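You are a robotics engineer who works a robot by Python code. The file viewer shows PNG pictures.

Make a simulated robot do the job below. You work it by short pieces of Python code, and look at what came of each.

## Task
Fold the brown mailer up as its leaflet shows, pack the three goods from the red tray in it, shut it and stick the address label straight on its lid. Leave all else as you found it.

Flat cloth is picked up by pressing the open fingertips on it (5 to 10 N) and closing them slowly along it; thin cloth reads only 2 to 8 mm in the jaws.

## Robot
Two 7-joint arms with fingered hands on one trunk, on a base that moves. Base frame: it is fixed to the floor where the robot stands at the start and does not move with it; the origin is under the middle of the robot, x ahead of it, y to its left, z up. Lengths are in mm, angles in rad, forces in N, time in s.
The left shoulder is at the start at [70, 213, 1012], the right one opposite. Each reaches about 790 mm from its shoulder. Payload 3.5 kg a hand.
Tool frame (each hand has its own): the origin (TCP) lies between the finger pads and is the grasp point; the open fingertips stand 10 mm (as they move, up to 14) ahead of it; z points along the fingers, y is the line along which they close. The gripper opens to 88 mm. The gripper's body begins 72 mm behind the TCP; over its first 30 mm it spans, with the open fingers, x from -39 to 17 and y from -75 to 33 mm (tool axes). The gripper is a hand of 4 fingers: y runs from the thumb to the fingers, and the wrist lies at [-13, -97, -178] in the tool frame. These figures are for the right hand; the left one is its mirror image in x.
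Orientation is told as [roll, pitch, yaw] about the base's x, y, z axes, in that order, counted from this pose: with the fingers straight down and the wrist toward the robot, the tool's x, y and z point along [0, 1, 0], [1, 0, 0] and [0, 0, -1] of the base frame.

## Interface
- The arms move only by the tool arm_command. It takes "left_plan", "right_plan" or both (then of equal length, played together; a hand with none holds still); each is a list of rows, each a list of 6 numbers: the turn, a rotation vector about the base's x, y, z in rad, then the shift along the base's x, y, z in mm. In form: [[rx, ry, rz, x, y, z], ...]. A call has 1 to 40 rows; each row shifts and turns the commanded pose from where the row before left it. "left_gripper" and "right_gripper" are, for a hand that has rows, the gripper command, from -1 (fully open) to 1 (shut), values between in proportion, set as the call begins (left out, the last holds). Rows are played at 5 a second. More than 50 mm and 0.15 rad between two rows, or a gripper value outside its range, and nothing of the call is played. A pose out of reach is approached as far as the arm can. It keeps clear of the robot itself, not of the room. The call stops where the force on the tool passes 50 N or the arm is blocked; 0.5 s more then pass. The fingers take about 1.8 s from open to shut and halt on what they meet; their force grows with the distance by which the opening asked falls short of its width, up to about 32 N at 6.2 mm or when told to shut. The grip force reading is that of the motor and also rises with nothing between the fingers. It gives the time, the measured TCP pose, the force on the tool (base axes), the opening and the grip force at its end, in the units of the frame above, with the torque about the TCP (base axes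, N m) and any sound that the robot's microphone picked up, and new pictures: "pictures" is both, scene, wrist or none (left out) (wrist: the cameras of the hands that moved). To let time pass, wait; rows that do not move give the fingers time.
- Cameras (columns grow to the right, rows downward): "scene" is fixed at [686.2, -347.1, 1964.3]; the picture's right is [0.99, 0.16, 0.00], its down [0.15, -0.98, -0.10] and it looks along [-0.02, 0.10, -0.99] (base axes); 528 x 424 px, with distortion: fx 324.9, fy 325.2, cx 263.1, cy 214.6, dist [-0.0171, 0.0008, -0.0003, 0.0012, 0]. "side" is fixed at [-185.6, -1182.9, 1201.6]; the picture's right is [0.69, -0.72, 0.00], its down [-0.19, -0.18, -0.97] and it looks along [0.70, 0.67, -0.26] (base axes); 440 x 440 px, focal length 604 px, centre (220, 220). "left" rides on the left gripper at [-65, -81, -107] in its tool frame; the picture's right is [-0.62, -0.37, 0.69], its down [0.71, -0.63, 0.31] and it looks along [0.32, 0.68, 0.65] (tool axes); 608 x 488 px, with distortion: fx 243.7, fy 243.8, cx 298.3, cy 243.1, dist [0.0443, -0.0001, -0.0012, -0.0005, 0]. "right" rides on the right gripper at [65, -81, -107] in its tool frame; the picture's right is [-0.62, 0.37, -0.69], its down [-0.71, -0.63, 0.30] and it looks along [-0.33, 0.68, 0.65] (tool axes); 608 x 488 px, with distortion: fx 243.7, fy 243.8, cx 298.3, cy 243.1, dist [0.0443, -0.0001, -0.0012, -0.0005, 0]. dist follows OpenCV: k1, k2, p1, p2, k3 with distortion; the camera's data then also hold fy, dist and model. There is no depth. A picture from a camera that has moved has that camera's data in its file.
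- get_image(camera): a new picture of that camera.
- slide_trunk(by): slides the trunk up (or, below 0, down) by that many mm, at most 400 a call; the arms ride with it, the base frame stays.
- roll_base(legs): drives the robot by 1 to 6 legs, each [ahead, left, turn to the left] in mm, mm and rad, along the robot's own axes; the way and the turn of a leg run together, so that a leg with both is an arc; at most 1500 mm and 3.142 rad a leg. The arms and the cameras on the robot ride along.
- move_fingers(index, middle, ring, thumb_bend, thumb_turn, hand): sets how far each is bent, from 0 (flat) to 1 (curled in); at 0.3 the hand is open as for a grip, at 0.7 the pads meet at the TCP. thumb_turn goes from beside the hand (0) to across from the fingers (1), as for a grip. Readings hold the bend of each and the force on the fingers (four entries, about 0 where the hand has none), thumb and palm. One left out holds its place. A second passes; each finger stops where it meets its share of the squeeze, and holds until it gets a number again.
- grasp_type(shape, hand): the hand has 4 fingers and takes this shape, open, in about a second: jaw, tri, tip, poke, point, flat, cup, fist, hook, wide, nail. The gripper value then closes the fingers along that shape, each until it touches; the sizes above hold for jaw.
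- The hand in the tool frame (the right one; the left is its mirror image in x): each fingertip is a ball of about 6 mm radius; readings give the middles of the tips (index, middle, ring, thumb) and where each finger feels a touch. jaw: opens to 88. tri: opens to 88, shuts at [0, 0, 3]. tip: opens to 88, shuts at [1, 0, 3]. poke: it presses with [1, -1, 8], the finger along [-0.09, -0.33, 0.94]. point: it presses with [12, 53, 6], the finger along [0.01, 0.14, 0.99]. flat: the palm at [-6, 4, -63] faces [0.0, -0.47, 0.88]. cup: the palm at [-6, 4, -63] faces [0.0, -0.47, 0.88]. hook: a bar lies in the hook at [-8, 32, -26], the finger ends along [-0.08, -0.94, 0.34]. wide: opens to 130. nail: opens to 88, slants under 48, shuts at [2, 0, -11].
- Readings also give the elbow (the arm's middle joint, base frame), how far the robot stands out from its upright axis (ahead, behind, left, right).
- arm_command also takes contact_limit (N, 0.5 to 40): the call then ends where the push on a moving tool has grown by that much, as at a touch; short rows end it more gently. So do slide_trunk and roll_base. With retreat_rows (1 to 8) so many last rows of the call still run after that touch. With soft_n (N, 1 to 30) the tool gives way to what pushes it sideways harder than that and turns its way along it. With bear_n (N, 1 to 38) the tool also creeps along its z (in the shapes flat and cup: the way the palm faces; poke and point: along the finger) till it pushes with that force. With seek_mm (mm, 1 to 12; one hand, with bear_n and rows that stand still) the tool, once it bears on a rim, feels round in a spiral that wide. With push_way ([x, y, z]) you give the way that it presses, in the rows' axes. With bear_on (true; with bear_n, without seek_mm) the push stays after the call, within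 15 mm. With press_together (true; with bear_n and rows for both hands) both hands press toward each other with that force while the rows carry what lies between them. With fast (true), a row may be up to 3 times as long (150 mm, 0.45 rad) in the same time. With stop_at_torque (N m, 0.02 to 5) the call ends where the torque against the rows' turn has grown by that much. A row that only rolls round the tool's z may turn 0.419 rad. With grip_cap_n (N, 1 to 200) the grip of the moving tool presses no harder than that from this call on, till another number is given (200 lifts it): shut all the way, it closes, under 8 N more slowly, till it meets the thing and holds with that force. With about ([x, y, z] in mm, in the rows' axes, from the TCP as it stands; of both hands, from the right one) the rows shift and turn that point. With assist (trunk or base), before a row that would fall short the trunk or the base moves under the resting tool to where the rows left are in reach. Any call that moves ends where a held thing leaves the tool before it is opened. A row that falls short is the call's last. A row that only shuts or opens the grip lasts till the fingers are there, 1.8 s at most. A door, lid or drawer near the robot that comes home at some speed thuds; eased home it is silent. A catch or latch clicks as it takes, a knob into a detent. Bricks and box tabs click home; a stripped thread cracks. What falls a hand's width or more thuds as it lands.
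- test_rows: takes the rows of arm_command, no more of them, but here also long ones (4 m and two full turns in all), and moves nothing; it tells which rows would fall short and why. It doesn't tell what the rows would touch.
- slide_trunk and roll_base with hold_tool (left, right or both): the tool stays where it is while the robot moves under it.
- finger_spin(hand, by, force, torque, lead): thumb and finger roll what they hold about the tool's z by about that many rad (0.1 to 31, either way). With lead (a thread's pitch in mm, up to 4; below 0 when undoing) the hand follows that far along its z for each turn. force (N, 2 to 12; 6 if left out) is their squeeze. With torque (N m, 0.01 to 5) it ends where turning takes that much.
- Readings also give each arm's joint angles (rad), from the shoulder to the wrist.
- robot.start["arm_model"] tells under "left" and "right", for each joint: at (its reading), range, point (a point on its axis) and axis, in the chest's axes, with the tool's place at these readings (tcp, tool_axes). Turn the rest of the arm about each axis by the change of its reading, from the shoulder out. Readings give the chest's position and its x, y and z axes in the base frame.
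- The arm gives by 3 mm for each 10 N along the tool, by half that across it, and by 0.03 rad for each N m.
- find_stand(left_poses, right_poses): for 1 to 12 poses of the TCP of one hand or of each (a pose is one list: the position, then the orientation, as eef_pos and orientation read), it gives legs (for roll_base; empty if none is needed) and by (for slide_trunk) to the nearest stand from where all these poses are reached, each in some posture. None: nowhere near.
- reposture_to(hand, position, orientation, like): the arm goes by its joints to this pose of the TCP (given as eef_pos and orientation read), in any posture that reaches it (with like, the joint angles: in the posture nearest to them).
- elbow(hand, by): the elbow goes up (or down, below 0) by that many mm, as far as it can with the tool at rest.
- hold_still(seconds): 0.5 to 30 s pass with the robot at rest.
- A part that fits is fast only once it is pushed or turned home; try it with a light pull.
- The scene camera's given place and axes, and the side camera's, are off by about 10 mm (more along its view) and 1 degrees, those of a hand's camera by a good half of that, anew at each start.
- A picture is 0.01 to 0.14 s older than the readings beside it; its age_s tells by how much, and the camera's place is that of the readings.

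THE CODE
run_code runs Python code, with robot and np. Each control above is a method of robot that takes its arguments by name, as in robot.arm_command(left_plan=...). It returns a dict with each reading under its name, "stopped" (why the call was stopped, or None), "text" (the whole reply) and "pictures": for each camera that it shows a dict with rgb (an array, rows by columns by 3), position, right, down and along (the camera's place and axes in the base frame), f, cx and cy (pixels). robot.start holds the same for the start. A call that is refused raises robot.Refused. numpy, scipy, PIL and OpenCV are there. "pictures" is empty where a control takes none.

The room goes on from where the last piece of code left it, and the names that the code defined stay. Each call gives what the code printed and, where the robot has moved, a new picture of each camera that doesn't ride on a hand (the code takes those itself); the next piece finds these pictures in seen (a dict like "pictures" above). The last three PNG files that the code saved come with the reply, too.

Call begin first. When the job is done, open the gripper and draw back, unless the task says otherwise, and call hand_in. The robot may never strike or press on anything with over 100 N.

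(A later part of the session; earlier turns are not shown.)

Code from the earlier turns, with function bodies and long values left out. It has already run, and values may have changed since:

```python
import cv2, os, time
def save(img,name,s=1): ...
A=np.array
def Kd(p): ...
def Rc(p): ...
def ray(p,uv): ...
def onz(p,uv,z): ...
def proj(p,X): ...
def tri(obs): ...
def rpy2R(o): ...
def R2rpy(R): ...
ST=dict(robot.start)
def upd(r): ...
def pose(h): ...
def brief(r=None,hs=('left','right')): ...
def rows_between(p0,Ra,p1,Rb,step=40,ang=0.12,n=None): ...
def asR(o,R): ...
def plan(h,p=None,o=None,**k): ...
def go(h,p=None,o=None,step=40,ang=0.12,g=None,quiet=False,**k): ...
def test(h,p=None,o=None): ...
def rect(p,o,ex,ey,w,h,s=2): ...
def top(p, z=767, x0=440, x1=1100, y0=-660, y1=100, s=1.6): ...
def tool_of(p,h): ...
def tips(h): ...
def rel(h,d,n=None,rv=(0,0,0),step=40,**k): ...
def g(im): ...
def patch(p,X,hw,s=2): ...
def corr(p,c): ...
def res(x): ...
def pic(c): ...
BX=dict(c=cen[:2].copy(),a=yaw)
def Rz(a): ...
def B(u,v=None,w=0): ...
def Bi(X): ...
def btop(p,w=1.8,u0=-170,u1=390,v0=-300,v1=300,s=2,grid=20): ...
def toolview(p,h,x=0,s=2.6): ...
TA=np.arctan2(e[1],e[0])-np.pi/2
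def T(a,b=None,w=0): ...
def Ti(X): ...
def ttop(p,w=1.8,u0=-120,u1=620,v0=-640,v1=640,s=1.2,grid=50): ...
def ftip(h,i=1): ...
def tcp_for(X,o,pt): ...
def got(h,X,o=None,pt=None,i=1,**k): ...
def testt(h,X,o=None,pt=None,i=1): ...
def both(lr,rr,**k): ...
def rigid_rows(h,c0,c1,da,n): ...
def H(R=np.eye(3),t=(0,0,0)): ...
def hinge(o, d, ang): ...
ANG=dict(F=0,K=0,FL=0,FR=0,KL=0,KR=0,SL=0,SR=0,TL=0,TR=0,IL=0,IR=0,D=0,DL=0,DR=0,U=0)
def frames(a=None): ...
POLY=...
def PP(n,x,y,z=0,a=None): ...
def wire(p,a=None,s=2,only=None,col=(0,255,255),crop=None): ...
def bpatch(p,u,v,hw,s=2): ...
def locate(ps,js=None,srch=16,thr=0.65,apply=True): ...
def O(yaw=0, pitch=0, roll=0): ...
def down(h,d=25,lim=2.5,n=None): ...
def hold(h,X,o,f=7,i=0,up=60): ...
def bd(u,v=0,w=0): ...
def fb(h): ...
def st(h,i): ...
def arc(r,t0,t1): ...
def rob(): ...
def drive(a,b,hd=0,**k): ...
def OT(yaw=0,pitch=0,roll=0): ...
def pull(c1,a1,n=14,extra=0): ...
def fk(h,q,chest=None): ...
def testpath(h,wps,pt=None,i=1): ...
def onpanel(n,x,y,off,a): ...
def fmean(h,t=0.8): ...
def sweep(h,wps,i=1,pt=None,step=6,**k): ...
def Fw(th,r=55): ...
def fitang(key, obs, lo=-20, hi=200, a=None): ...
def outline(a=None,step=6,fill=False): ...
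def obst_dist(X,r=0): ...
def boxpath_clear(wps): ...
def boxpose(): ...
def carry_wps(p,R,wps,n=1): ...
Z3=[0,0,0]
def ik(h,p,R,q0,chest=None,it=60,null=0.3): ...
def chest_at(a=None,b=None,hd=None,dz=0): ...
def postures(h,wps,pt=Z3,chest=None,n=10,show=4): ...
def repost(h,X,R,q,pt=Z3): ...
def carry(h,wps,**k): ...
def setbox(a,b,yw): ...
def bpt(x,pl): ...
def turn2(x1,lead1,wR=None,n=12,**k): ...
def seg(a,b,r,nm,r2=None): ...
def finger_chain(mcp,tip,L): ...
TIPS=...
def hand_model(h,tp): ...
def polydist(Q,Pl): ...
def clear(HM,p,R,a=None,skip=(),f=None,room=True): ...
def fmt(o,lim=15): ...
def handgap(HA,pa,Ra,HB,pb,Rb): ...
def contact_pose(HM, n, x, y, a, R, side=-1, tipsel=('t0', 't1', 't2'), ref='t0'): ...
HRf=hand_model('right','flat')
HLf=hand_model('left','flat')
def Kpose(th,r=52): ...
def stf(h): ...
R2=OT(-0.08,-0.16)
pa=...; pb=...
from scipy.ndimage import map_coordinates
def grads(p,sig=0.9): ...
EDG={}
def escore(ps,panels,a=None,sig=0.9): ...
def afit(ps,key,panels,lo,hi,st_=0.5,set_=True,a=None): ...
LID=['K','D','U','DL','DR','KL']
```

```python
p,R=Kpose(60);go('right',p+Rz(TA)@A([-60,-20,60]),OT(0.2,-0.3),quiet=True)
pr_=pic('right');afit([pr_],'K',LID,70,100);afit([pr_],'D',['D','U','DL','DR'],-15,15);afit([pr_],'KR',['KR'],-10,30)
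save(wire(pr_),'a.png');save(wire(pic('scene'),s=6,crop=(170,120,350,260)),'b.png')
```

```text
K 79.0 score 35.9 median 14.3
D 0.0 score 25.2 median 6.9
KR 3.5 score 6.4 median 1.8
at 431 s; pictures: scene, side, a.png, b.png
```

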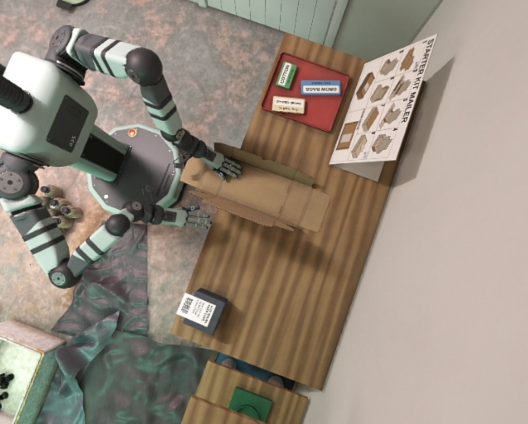

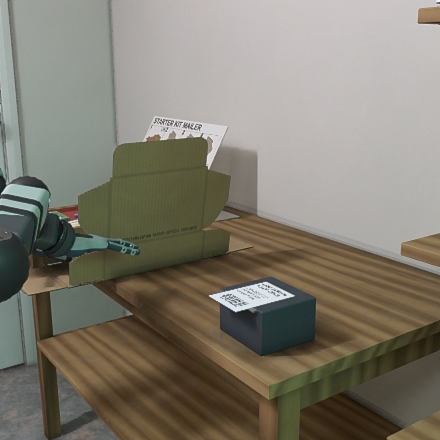

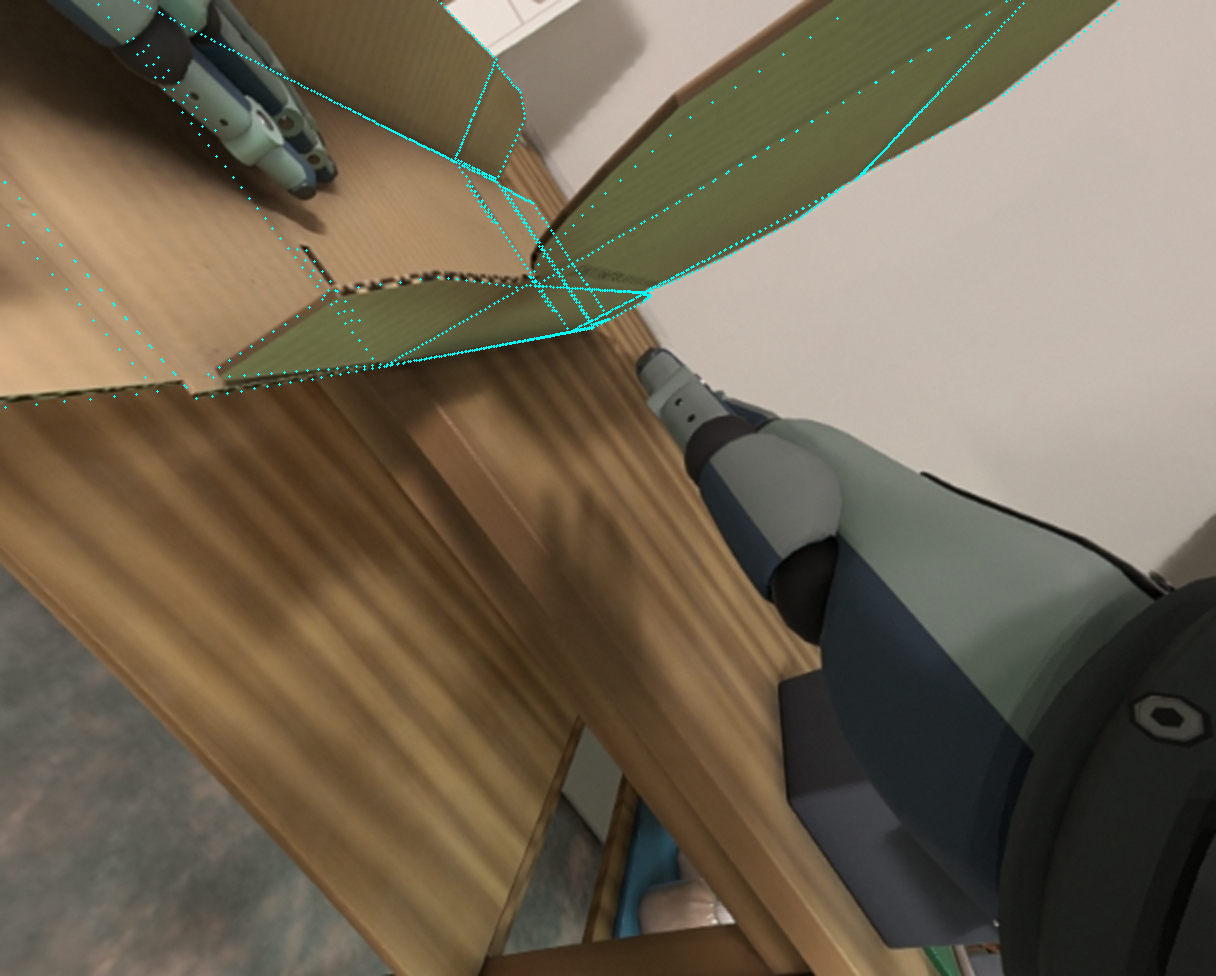

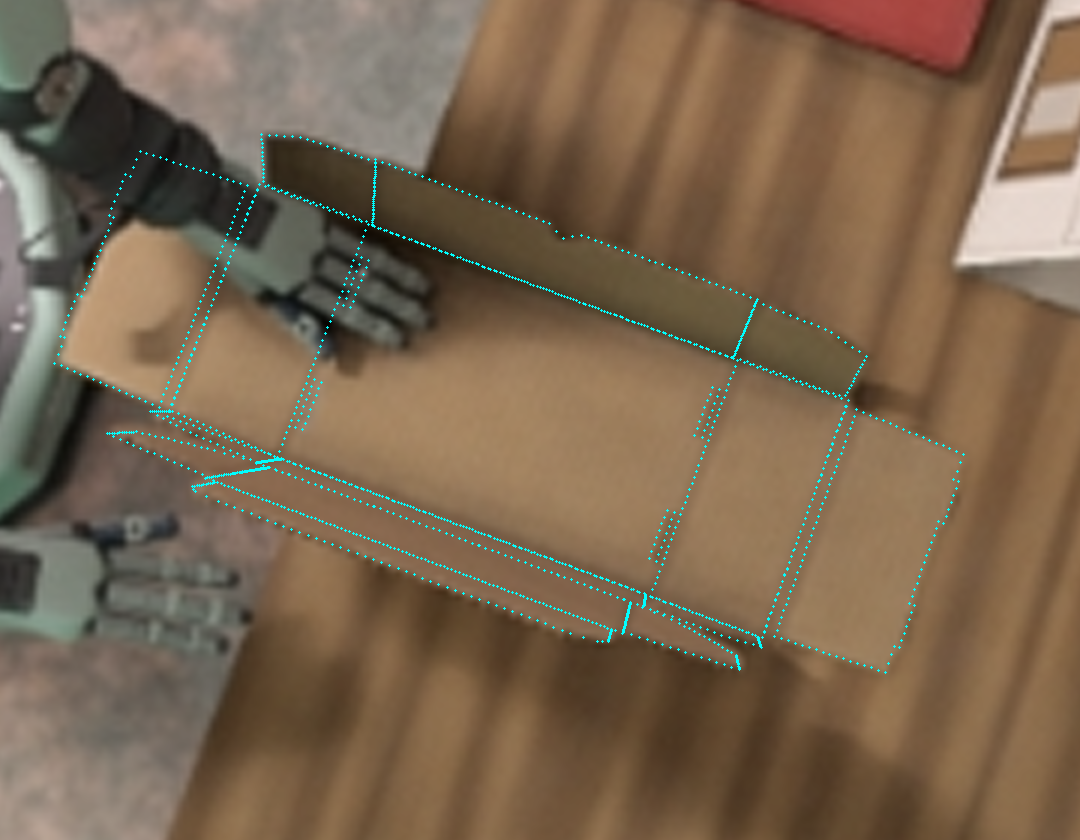

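```python
def bendK(to):
    sweep('right',[Kpose(68)],pt=Z3,step=15)
    sweep('right',[Kpose(t) for t in(78,90,102,114,124,to)],pt=Z3,step=5);fmean('right');stf('right');st('left',1)
    pa=pic('side');afit([pa],'K',LID,115,145,set_=False)
    sweep('right',[Kpose(t) for t in(118,104,90,76,68)],pt=Z3,step=6)
    p,R=Kpose(60);go('right',p+Rz(TA)@A([-60,-20,60]),OT(0.2,-0.3),quiet=True)
    pr_=pic('right');afit([pr_],'K',LID,75,100);afit([pic('side')],'K',LID,75,100,set_=False);return pr_
pr_=bendK(131);save(wire(pr_),'a.png')
```

```text
r F [ 2.8 -0.4  3. ] ff [3.3, 0.0, 0.0, 0.0, 0.0, 0.0]
l tip [-33.1 -66.1   6.2] F [-0.8  0.9 15.3] ff [0.1, 15.7, 0.3, 0.0, 0.1, 0.0] touch [-0.2 -0.7 -1.9] 
K 127.0 score 37.7 median 21.7
K 91.0 score 28.0 median 10.5
K 90.5 score 41.7 median 28.5
at 442 s; pictures: scene, side, a.png
```

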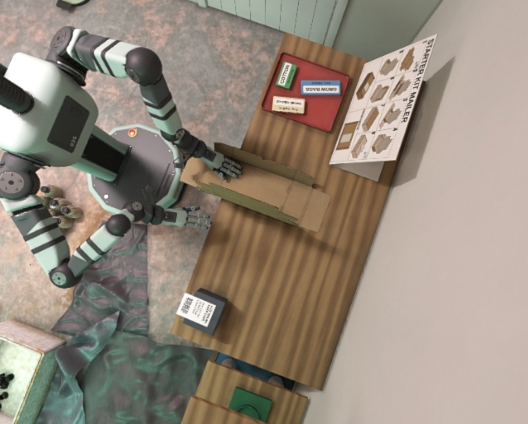

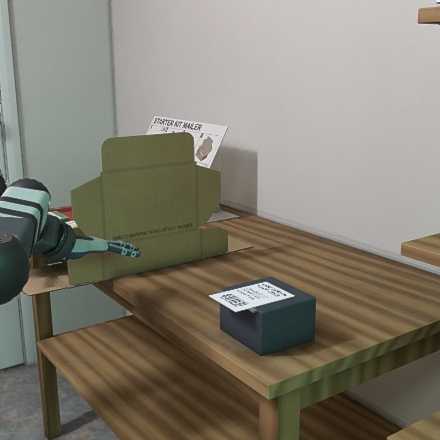

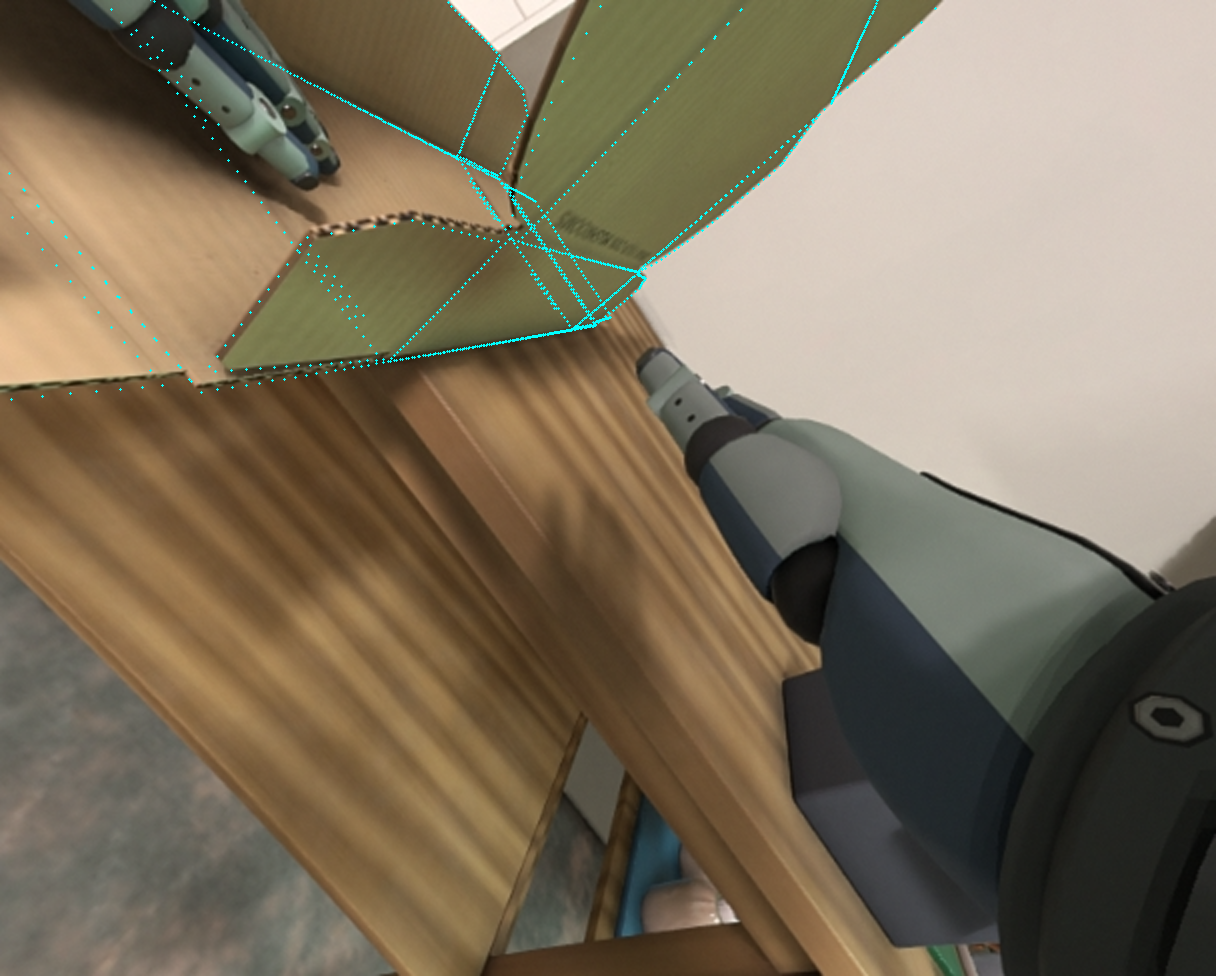

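```python
ANG['K']=90.5;ANG['KR']=5
def Fpose(th,r=50,v=-60):
    R=OT(-0.95,-0.25);return contact_pose(HLf,'F',r,-v,dict(F=th),R),R
for yw,pi_,u,v in[(0,-0.16,35,-60),(0.05,-0.16,35,-60),(-0.05,-0.1,42,-60),(0,-0.05,38,-60)]:
    R2=OT(yw,pi_);p2_=B(u,v,8)-R2@A([-9.3,89.3,-16])
    for th in(130,):
        p,R=Fpose(th);a=dict(F=th)
        print(yw,pi_,u,v,th,fmt(clear(HRf,p2_,R2,a,skip=('t0','t1','t2')),25),handgap(HRf,p2_,R2,HLf,p,R))
for th in(60,72,90,130):
    p,R=Fpose(th);print(th,fmt(clear(HLf,p,R,dict(F=th),skip=('t0','t1','t2')),25))
```

```text
0 -0.16 35 -60 130 KR:5(palm) base:6(f1) table:8(f1) K:16(f2) SR:21(t3) FR:21(th) (53, np.str_('t3'), np.str_('t3'))
0.05 -0.16 35 -60 130 KR:-1(palm) base:6(f1) table:8(f1) K:13(f2) SR:20(t3) DR:22(palm) (55, np.str_('t3'), np.str_('t3'))
-0.05 -0.1 42 -60 130 KR:5(palm) base:7(f1) table:9(f1) K:11(f2) DR:19(palm) FR:23(th) D:25(palm) (54, np.str_('t3'), np.str_('t0'))
0 -0.05 38 -60 130 KR:5(palm) base:8(f1) table:10(f1) K:13(f2) DR:15(palm) D:21(palm) FR:24(th) F:24(th) (53, np.str_('t3'), np.str_('t0'))
60 F:5(f0) FR:17(t3)
72 F:7(f0) FR:19(t3)
90 F:9(f0) FR:22(t3)
130 F:10(f0) FR:24(t3)
at 442 s; pictures: none, as the robot has not moved
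```

```python
rel('left',[0,0,25],step=10);got('left',B(-35,-130,130),OT(-0.3,-0.15),quiet=True);got('left',B(-150,-90,130),OT(-0.9,-0.25),quiet=True)
R2=OT(-0.06,-0.14)
got('right',B(170,-230,110),OT(0.1,-0.2),quiet=True)
ok=testpath('right',[(B(35,-230,110),R2),(B(35,-60,110),R2),(B(35,-60,8),R2)],i=1) and testpath('left',[Fpose(t) for t in(60,90,130)],pt=Z3)
if ok:
    got('right',B(35,-230,110),R2,quiet=True)
    locate([pic('scene'),pic('right'),pic('left')],js=[0,1,2,3,11,13,19,21,20,22],thr=0.55)
    hold('right',B(35,-60,2),R2,f=16,i=1,up=100);print(ST['right_finger forces'],Bi(tips('right')))
    save(wire(pic('right')),'a.png')
```

```text
right every row is in reach
left every row is in reach
n 10 shift [-0.843 -8.025  0.008] med res 1.1570069720241989
table frame [ 91.879 -10.377] -1.5684815467007172
right holds [ 33.235 -59.905   6.022] [-4.5, 3.0, 10.5] None
[1.7, 6.8, 2.9, 0.0, 0.0, 0.0] [[  13.751  -66.393    6.939]
 [  33.235  -59.905    6.022]
 [  50.882  -67.214    6.06 ]
 [ -12.43  -102.082   17.566]]
at 457 s; pictures: scene, side, a.png
```

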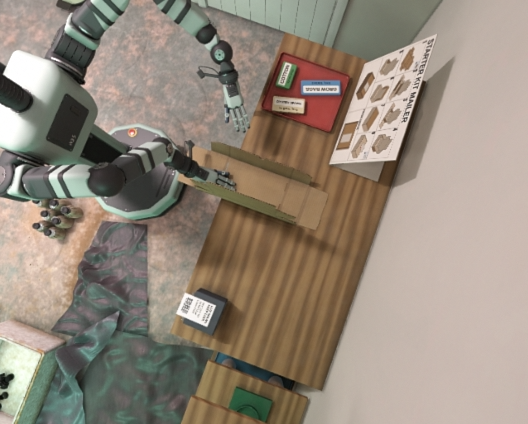

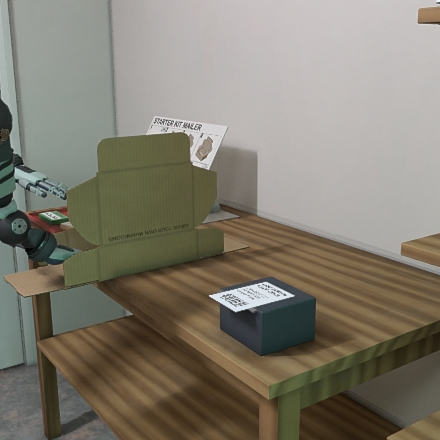

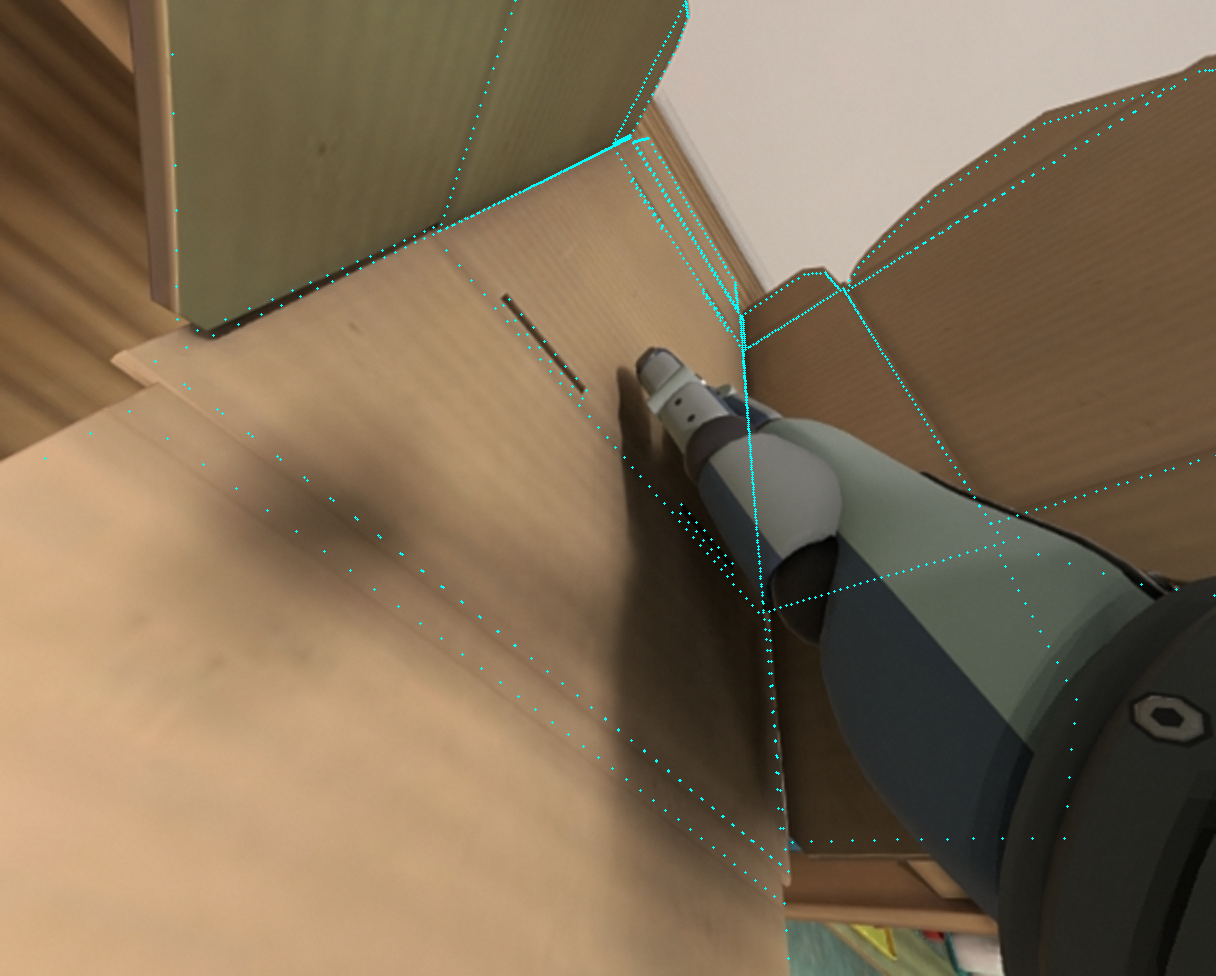

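```python
def bendF(to):
    sweep('left',[Fpose(55)],pt=Z3,step=20)
    sweep('left',[Fpose(t) for t in(65,78,90,102,114,to)],pt=Z3,step=5);fmean('left');stf('left');st('right',1)
    p1=pic('right');afit([p1],'F',['F','FL','FR'],105,140,set_=False)
    sweep('left',[Fpose(t) for t in(112,100,86,72,60)],pt=Z3,step=6)
    p2=pic('right');p3=pic('left');afit([p2],'F',['F','FL','FR'],70,100);afit([p3],'F',['F','FL','FR'],70,100,set_=False);return p1,p2,p3
p1,p2,p3=bendF(124)
save(np.concatenate([wire(p1,dict(F=124),s=1.4),wire(p2,s=1.4)],1),'a.png');save(wire(p3),'b.png')
```

```text
l F [-3.9  1.5  2.6] ff [3.7, 0.0, 0.1, 0.1, 0.0, 0.0]
r tip [ 32.9 -56.2   6.6] F [ 0.4  0.2 16.4] ff [1.9, 13.3, 1.1, 0.1, 0.0, 0.0] touch [ 0.7 -0.7 -2.5] 
F 121.5 score 19.1 median 8.0
F 87.5 score 15.7 median 7.2
F 84.5 score 13.2 median 10.7
at 467 s; pictures: scene, side, a.png, b.png
```

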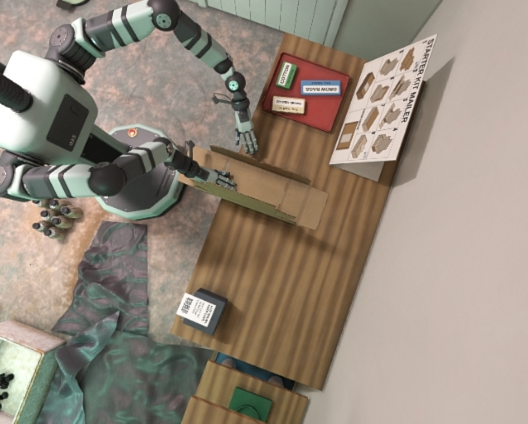

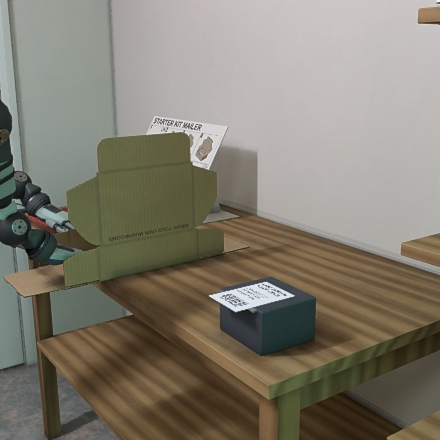

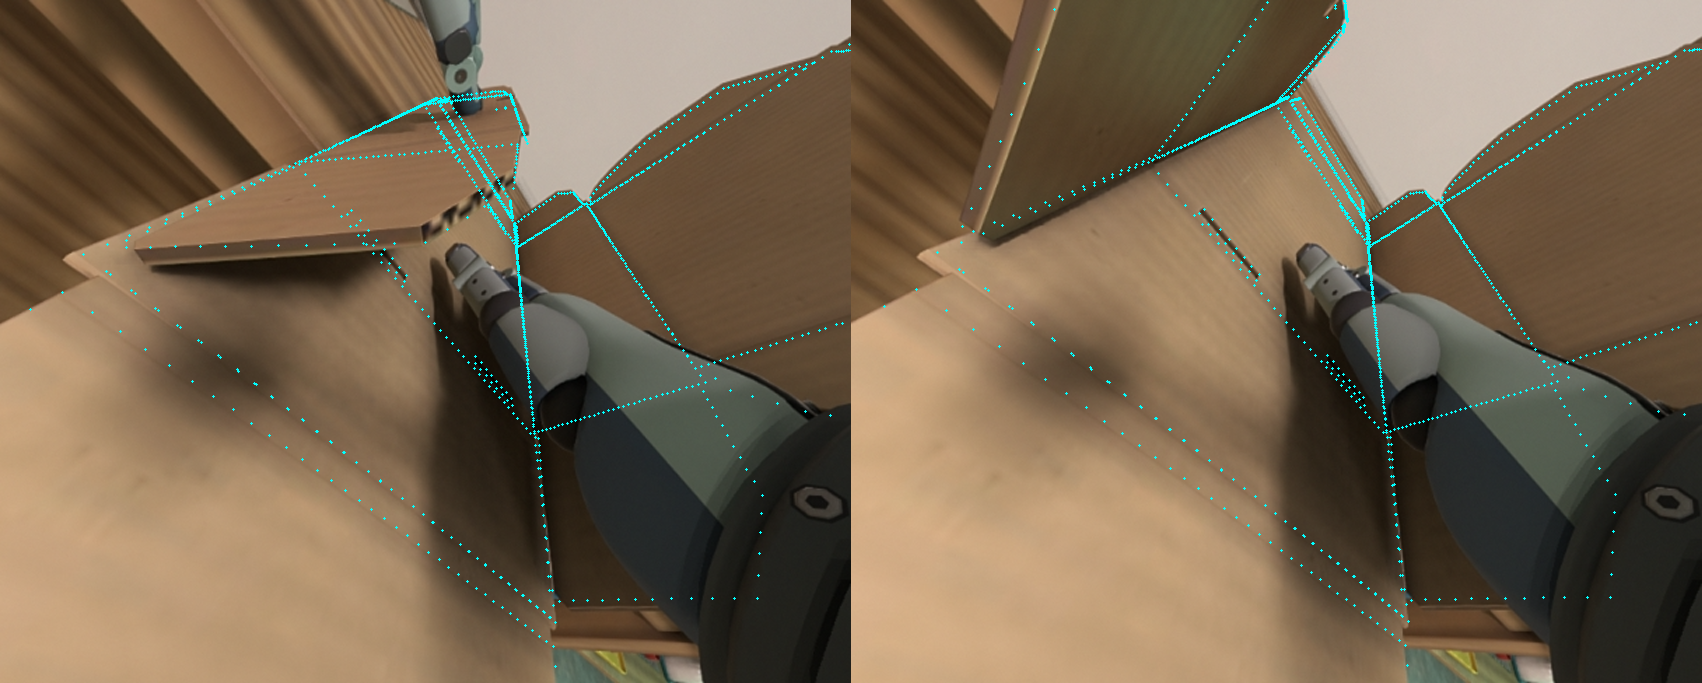

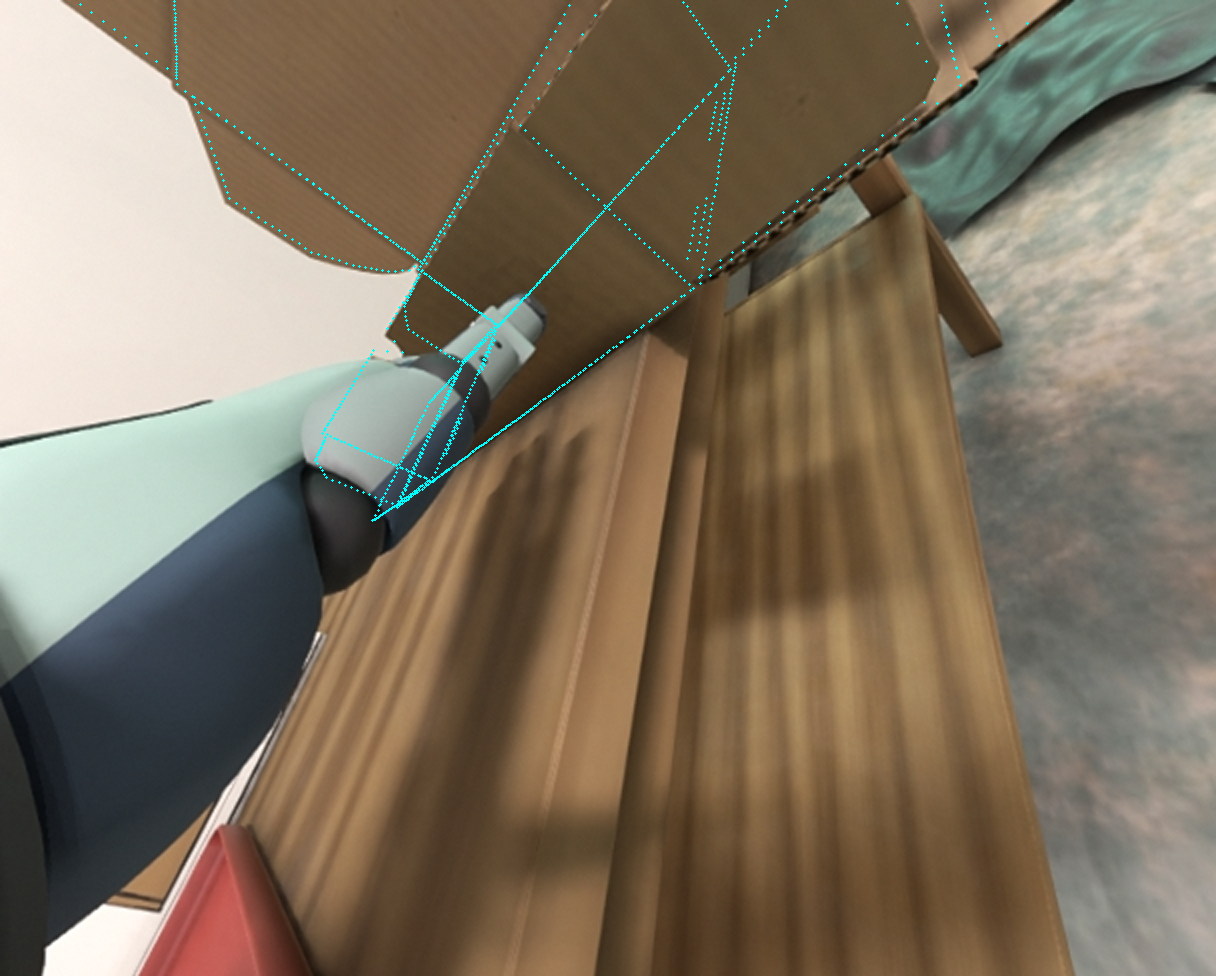

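```python
ANG['F']=86;ANG['FR']=4
HLs=hand_model('left','shut');HRs=hand_model('right','shut');HRp=hand_model('right','poke')
def touch_pose(HM,n,x,y,a,R,ref='t0',side=-1,start=45,gap=0):
    f=frames(a)[n];nrm=f[:3,2]*side;Pw=HM[0]@R.T;r=Pw[HM[2]==ref][-1]
    p=(f@A([x,y,0,1.]))[:3]+nrm*start-r
    for k in range(40):
        d=(polydist((p+Pw-f[:3,3])@f[:3,:3],POLY[n])-HM[1]-1).min()-gap
        if d<0.1: break
        p=p-nrm*d
    return p
def earpose(HM,n,th,R,s=52,w=42,ref='t0'):
    sg=1 if n in('FL','KR') else -1
    return touch_pose(HM,n,s,sg*w,{n:th},R,ref),R
for n,yw,s in[('KL',-1.3,60),('FL',-1.3,52)]:
    for th in(-8,0,20,40,60,80,100,125):
        p,R=earpose(HLs,n,th,OT(yw,0),s=s if th<30 else 52);print(n,th,Bi(p).round(),fmt(clear(HLs,p,R,{n:th,**({'KL':88} if n=='FL' else {})}),20))
```

```text
KL -8 [114. 178.  46.] DL:-19(palm) KL:0(th) D:8(cam)
KL 0 [107. 183.  46.] DL:-17(palm) KL:0(th) D:16(cam)
KL 20 [ 82. 191.  46.] DL:-5(palm) KL:0(th)
KL 40 [ 60. 182.  46.] KL:0(th) DL:0(palm)
KL 60 [ 37. 168.  46.] KL:0(th) DL:10(palm)
KL 80 [ 22. 145.  46.] KL:0(th)
KL 100 [ 19. 121.  46.] KL:0(f0)
KL 125 [ 20. 105.  46.] KL:0(f0)
FL -8 [-122.  171.   44.] FL:0(f0)
FL 0 [-113.  175.   44.] FL:0(f0)
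FL 20 [-90. 179.  46.] FL:0(f0)
FL 40 [-68. 174.  47.] FL:0(f0)
FL 60 [-49. 159.  49.] FL:0(f0)
FL 80 [-39. 139.  49.] FL:0(f0) F:17(th)
FL 100 [-35. 130.  50.] FL:-0(th) KL:16(f0) F:18(th)
FL 125 [-31. 115.  50.] FL:0(th) KL:12(f1)
at 467 s; pictures: none, as the robot has not moved
```

```python
TIPS['half']=[[5,36,4],[-9,36,5],[-23,36,2],[0,-37,3]]
HLh=hand_model('left','half');HRh=hand_model('right','half')
def earpose(HM,n,th,R,s=52,w=42,ref='t0',start=45):
    sg=1 if n in('FL','KR') else -1
    return touch_pose(HM,n,s,sg*w,{n:th},R,ref,start=start),R
for yw,ro,pi_ in[(-1.3,0,0),(-1.45,0,-0.1),(-1.45,-0.2,0)]:
    print(yw,ro,pi_)
    for th,s in[(-8,66),(0,66),(20,63),(40,58),(60,54),(80,52),(100,52),(125,52)]:
        p,R=earpose(HLh,'KL',th,OT(yw,pi_,ro),s=s,w=40,start=16);print(th,Bi(p).round(),fmt(clear(HLh,p,R,{'KL':th}),20))
```

```text
-1.3 0 0
-8 [ 61. 179.  45.] DL:-2(palm) KL:0(t1)
0 [ 49. 181.  45.] KL:0(t0) DL:7(palm)
20 [ 27. 177.  45.] KL:-0(t0)
40 [ 10. 164.  45.] KL:0(t0)
60 [ -1. 148.  45.] KL:-0(t0)
80 [ -8. 131.  45.] KL:-0(f0)
100 [-11. 114.  45.] KL:-0(f0)
125 [-6. 93. 45.] KL:-0(f0)
-1.45 0 -0.1
-8 [ 58. 185.  42.] KL:-0(t0) DL:7(palm)
0 [ 49. 187.  41.] KL:0(t0) DL:14(palm)
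20 [ 27. 182.  41.] KL:0(f0)
40 [ 10. 170.  41.] KL:0(f0)
60 [ -1. 155.  41.] KL:0(f0)
80 [ -8. 138.  41.] KL:0(f0)
100 [-11. 120.  41.] KL:0(f0) F:18(th) FL:19(th)
125 [-6. 98. 41.] KL:-0(f0)
-1.45 -0.2 0
-8 [ 58. 186.  44.] KL:0(t1) DL:18(palm)
0 [ 49. 187.  44.] KL:0(t0)
20 [ 27. 183.  44.] KL:-0(t0)
40 [ 10. 170.  44.] KL:0(t0)
60 [ -2. 154.  44.] KL:-0(t0)
80 [ -8. 137.  43.] KL:0(t0)
100 [-11. 119.  43.] KL:-0(t0)
125 [-5. 98. 44.] KL:0(f0)
at 467 s; pictures: none, as the robot has not moved
```

```python
RE=OT(-1.42,-0.15,-0.05)
def KLp(th):
    s=np.interp(th,[0,20,40,60,80],[66,63,58,54,52]);return earpose(HLh,'KL',th,RE,s=s,w=40,start=16)
RE2=OT(-1.1,-0.05)
def FLp(th): return earpose(HLs,'FL',th,RE2,s=52,w=40)
wl=[KLp(t) for t in(-6,30,80,125)]+[FLp(t) for t in(-6,50,125)]
print([fmt(clear(HLh,*KLp(t),{'KL':t}),20) for t in(-6,0,20)])
RH=OT(0.0,-0.14);wr=[(B(30,-60,8)-RH@A([-9.3,89.3,-16]),RH)]
for a_,b_,hd in[(-420,-60,-0.15),(-400,-60,-0.2),(-380,-100,-0.1),(-430,-30,-0.3)]:
    print('stand',a_,b_,hd);C=chest_at(a_,b_,hd,0)
    postures('left',wl,chest=C,n=4,show=1);postures('right',wr,chest=C,n=4,show=1)
```

```text
['KL:0(f0) DL:13(palm)', 'KL:0(f0) DL:18(palm)', 'KL:0(f0)']
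stand -420 -60 -0.15
bad 0 margin 0.21 q0 [ 0.87  0.16  1.49  2.06 -0.3   1.79 -1.88] q1 [ 0.87  0.16  1.49  2.06 -0.3   1.79 -1.88] elbow [-167. -334.  101.] [-167. -334.  101.]
stand -400 -60 -0.2
bad 0 margin 0.49 q0 [ 1.6   0.26  0.72  0.52 -0.14 -1.03 -1.34] q1 [ 2.09  0.58  0.42  1.5  -0.01 -0.38 -1.26] elbow [  5. 131. 278.] [-33. 236. 396.]
stand -380 -100 -0.1
bad 0 margin 0.54 q0 [ 1.62  0.23  0.7   0.58 -0.18 -1.04 -1.34] q1 [ 2.09  0.54  0.42  1.5  -0.04 -0.42 -1.3 ] elbow [  5. 122. 284.] [-39. 220. 398.]
stand -430 -30 -0.3
at 467 s; pictures: none, as the robot has not moved
```

```python
RH=OT(0.1,0);pH=B(-5,-65,8)-RH@A([2.1,0.9,1.7])
print(fmt(clear(HRp,pH,RH,skip=('t0',)),30))
print([handgap(HRp,pH,RH,HLh,*KLp(t))[0] for t in(0,60,100,125)],[handgap(HRp,pH,RH,HLs,*FLp(t))[0] for t in(0,60,100,125)])
C=chest_at(-380,-100,-0.1,0);pr=postures('right',[(pH,RH)],chest=C,n=6,show=3);pl=postures('left',wl,chest=C,n=4,show=1)
print(ST['right_joint angles'],ST['left_joint angles'])
```

```text
base:7(f0) table:9(f0) DR:13(wrist) D:21(wrist)
[141, 132, 112, 96] [176, 124, 103, 90]
bad 0 margin 0.03 q0 [ 1.91 -0.37  1.14  1.71  1.18  0.38  0.33] q1 [ 1.91 -0.37  1.14  1.71  1.18  0.38  0.33] elbow [ -68. -215.  370.] [ -68. -215.  370.]
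bad 0 margin 0.54 q0 [ 1.62  0.23  0.7   0.58 -0.18 -1.04 -1.34] q1 [ 2.09  0.54  0.42  1.5  -0.04 -0.42 -1.3 ] elbow [  5. 122. 284.] [-39. 220. 398.]
[1.841, -0.262, 0.757, 1.506, 0.946, 0.492, 0.319] [1.902, 0.607, 0.267, 1.353, -0.469, -0.379, -1.269]
at 467 s; pictures: none, as the robot has not moved
```

```python
RH=OT(0.3,0);pH=B(-20,-65,8)-RH@A([2.1,0.9,1.7])
print(fmt(clear(HRp,pH,RH,skip=('t0',)),30))
for a_,b_,hd in[(-370,-20,-0.1),(-360,0,0),(-370,-50,0)]:
    print(a_,b_,hd);C=chest_at(a_,b_,hd,0);pr=postures('right',[(pH,RH)],chest=C,n=4,show=1);pl=postures('left',wl,chest=C,n=3,show=1)
```

```text
base:7(f0) table:9(f0) DR:10(wrist) D:21(wrist)
-370 -20 -0.1
bad 0 margin 0.31 q0 [ 1.94 -0.09  1.07  2.02  1.    0.53  0.1 ] q1 [ 1.94 -0.09  1.07  2.02  1.    0.53  0.1 ] elbow [ -44. -215.  386.] [ -44. -215.  386.]
bad 0 margin 0.47 q0 [ 1.6   0.07  0.71  0.55 -0.13 -0.96 -1.28] q1 [ 2.04  0.42  0.57  1.53  0.06 -0.3  -1.21] elbow [ 14. 156. 281.] [-15. 263. 396.]
-360 0 0
bad 0 margin 0.32 q0 [ 2.02 -0.02  0.97  2.2   0.99  0.58  0.26] q1 [ 2.02 -0.02  0.97  2.2   0.99  0.58  0.26] elbow [ -20. -185.  406.] [ -20. -185.  406.]
-370 -50 0
bad 0 margin 0.28 q0 [ 1.97 -0.13  1.05  2.02  1.04  0.5   0.24] q1 [ 1.97 -0.13  1.05  2.02  1.04  0.5   0.24] elbow [ -30. -202.  392.] [ -30. -202.  392.]
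at 467 s; pictures: none, as the robot has not moved
```

```python
def arm_model(h,q,chest=None):
    Tt,pts,_=fk(h,q,chest)
    S_=seg(pts[2],pts[3],58,'upper',55)+seg(pts[3],pts[4],50,'fore',45)+seg(pts[4],pts[5],43,'j5')
    return A([s[0] for s in S_]),A([s[1] for s in S_],float),A([s[2] for s in S_])
def armclear(h,p,R,q0=None,chest=None,a=None,lim=60):
    q,err,m,_=ik(h,p,R,ST[h+'_joint angles'] if q0 is None else q0,chest,it=30)
    return f'err {err:.0f} margin {m:.2f} '+fmt(clear(arm_model(h,q,chest),np.zeros(3),np.eye(3),a),lim)
for a_,b_,hd in[(-370,-20,-0.1),(-375,20,-0.1)]:
  C=chest_at(a_,b_,hd,0)
  for yw,pi_,u,v in[(0.3,0,-20,-65),(0.15,-0.2,-5,-80),(0.1,-0.3,5,-80),(0.2,-0.12,-15,-85)]:
    RH=OT(yw,pi_);pH=B(u,v,8)-RH@A([2.1,0.9,1.7])
    print(b_,yw,pi_,fmt(clear(HRp,pH,RH,skip=('t0',)),30),'|',armclear('right',pH,RH,chest=C))
  print([armclear('left',*w,chest=C) for w in wl[:2]])
```

```text
-20 0.3 0 base:7(f0) table:9(f0) DR:10(wrist) D:21(wrist) | err 0 margin 0.30 U:9(fore) DR:10(j5) D:25(j5)
-20 0.15 -0.2 base:9(f0) DR:10(wrist) table:11(f0) SR:22(th) | err 0 margin 0.05 DR:14(j5) U:43(fore)
-20 0.1 -0.3 DR:7(wrist) base:9(f0) table:11(f0) SR:19(th) D:25(palm) FR:26(cam) | err 38 margin 0.00 DR:9(j5) U:41(fore) KR:58(j5)
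-20 0.2 -0.12 base:8(f0) table:10(f0) DR:15(wrist) SR:21(th) | err 0 margin 0.13 DR:15(j5) U:39(fore) D:58(j5)
['err 0 margin 0.47 ', 'err 0 margin 0.59 leaf:50(j5)']
20 0.3 0 base:7(f0) table:9(f0) DR:10(wrist) D:21(wrist) | err 0 margin 0.40 U:8(fore) DR:10(j5) D:25(j5)
20 0.15 -0.2 base:9(f0) DR:10(wrist) table:11(f0) SR:22(th) | err 0 margin 0.15 DR:14(j5) U:42(fore)
20 0.1 -0.3 DR:7(wrist) base:9(f0) table:11(f0) SR:19(th) D:25(palm) FR:26(cam) | err 4 margin 0.00 DR:20(j5) U:48(fore)
20 0.2 -0.12 base:8(f0) table:10(f0) DR:15(wrist) SR:21(th) | err 0 margin 0.25 DR:15(j5) U:38(fore) D:58(j5)
['err 7 margin 0.06 ', 'err 0 margin 0.48 leaf:50(j5)']
at 467 s; pictures: none, as the robot has not moved
```

```python
def release(h,up=25):
    rel(h,[0,0,up*0.5],n=5);rel(h,[0,0,up*0.5],n=2)
release('right')
got('right',B(0,-200,130),OT(0.1,-0.1),quiet=True)
upd(robot.grasp_type(shape='poke',hand='right'))
got('left',T(-60,200,200),OT(-0.9,-0.15),quiet=True)
upd(robot.grasp_type(shape='jaw',hand='left'))
go('right',T(-130,0,330),OT(0.15,-0.1),quiet=True)
p=pic('scene');locate([p],js=[0,1,2,3,11,13,19,21,20,22],thr=0.55)
drive(-368,0,-0.1)
RH=OT(0.12,-0.08);pH=B(-22,-75,8)-RH@A([2.1,0.9,1.7])
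print(fmt(clear(HRp,pH,RH,skip=('t0',)),30),'|',armclear('right',pH,RH))
testpath('right',[(pH+A([0,0,200]),RH),(pH,RH)],pt=Z3)
testpath('left',[(KLp(-6)[0]+A([0,0,90]),RE)]+wl,pt=Z3)
print(Bi(pose('right')[0]),ST['right_joint angles'])
```

```text
n 2 shift [ -1.511 -10.787  -0.005] med res 0.3341554440311185
table frame [81.088 -8.891] -1.5736496433728366
robot (array([-369.7,  -13.6]), np.float64(-0.11)) None
base:8(f0) table:10(f0) DR:27(wrist) FR:28(cam) SR:29(th) | err 0 margin 0.10 DR:27(j5) U:33(fore) D:57(j5)
right every row is in reach
left every row is in reach
[ -3.288  13.981 326.6  ] [2.606, 0.038, 1.311, 1.642, 1.197, -0.269, -0.049]
at 480 s; pictures: scene, side
```

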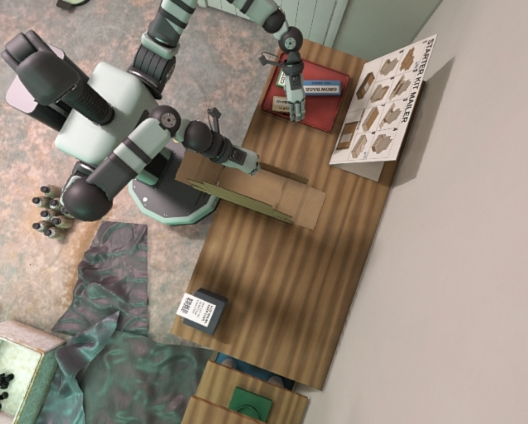

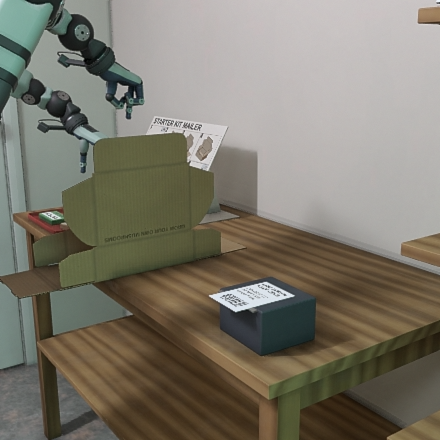

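```python
ALL=list(POLY)
def pfit(ps,panels=None,rng=8,ra=0.03):
    panels=panels or [n for n in ALL if n[0]!='T']
    c0=B(0,0);a0=BX['a'];Rb=Rz(a0)
    def sc(x,sig):
        BX['c']=(c0+Rb@A([x[0],x[1],0]))[:2];BX['a']=a0+x[2];return escore(ps,panels,sig=sig)
    x=np.zeros(3)
    for sig,r,n in[(2.0,1,9),(1.4,0.5,9),(0.9,0.25,9),(0.9,0.12,7)]:
        for k in range(3):
            c=[x+np.eye(3)[k]*d*(rng if k<2 else ra)*r for d in np.linspace(-1,1,n)];x=c[int(np.argmax([sc(y,sig) for y in c]))]
    s=sc(x,0.9);print('shift',x.round(3),'score',round(s,1),'pose',boxpose().round(3))
go('left',B(0,190,170),RE,g=-0.45,quiet=True)
ps=[pic('scene'),pic('left'),pic('right')];pfit(ps)
got('right',B(-22,-65,250),RH,i=0,quiet=True)
hold('right',B(-22,-65,2),RH,f=14,up=120)
ps=[pic('scene'),pic('left'),pic('right')];pfit(ps)
print(ST['left_fingertips'])
save(wire(ps[1]),'a.png');save(wire(ps[2]),'b.png')
```

```text
shift [ 3.32  -0.82   0.021] score 214.8 pose [ 80.258 -12.209  -1.552]
right holds [-21.177 -63.622  10.985] [1.2, -2.4, 14.5] None
shift [-0.5    1.32  -0.009] score 212.8 pose [ 81.569 -11.685  -1.561]
[[-5.2, 37.9, 3.3], [9.0, 37.8, 3.8], [22.6, 38.0, 0.0], [0.5, -38.7, 2.2]]
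at 492 s; pictures: scene, side, a.png, b.png
```

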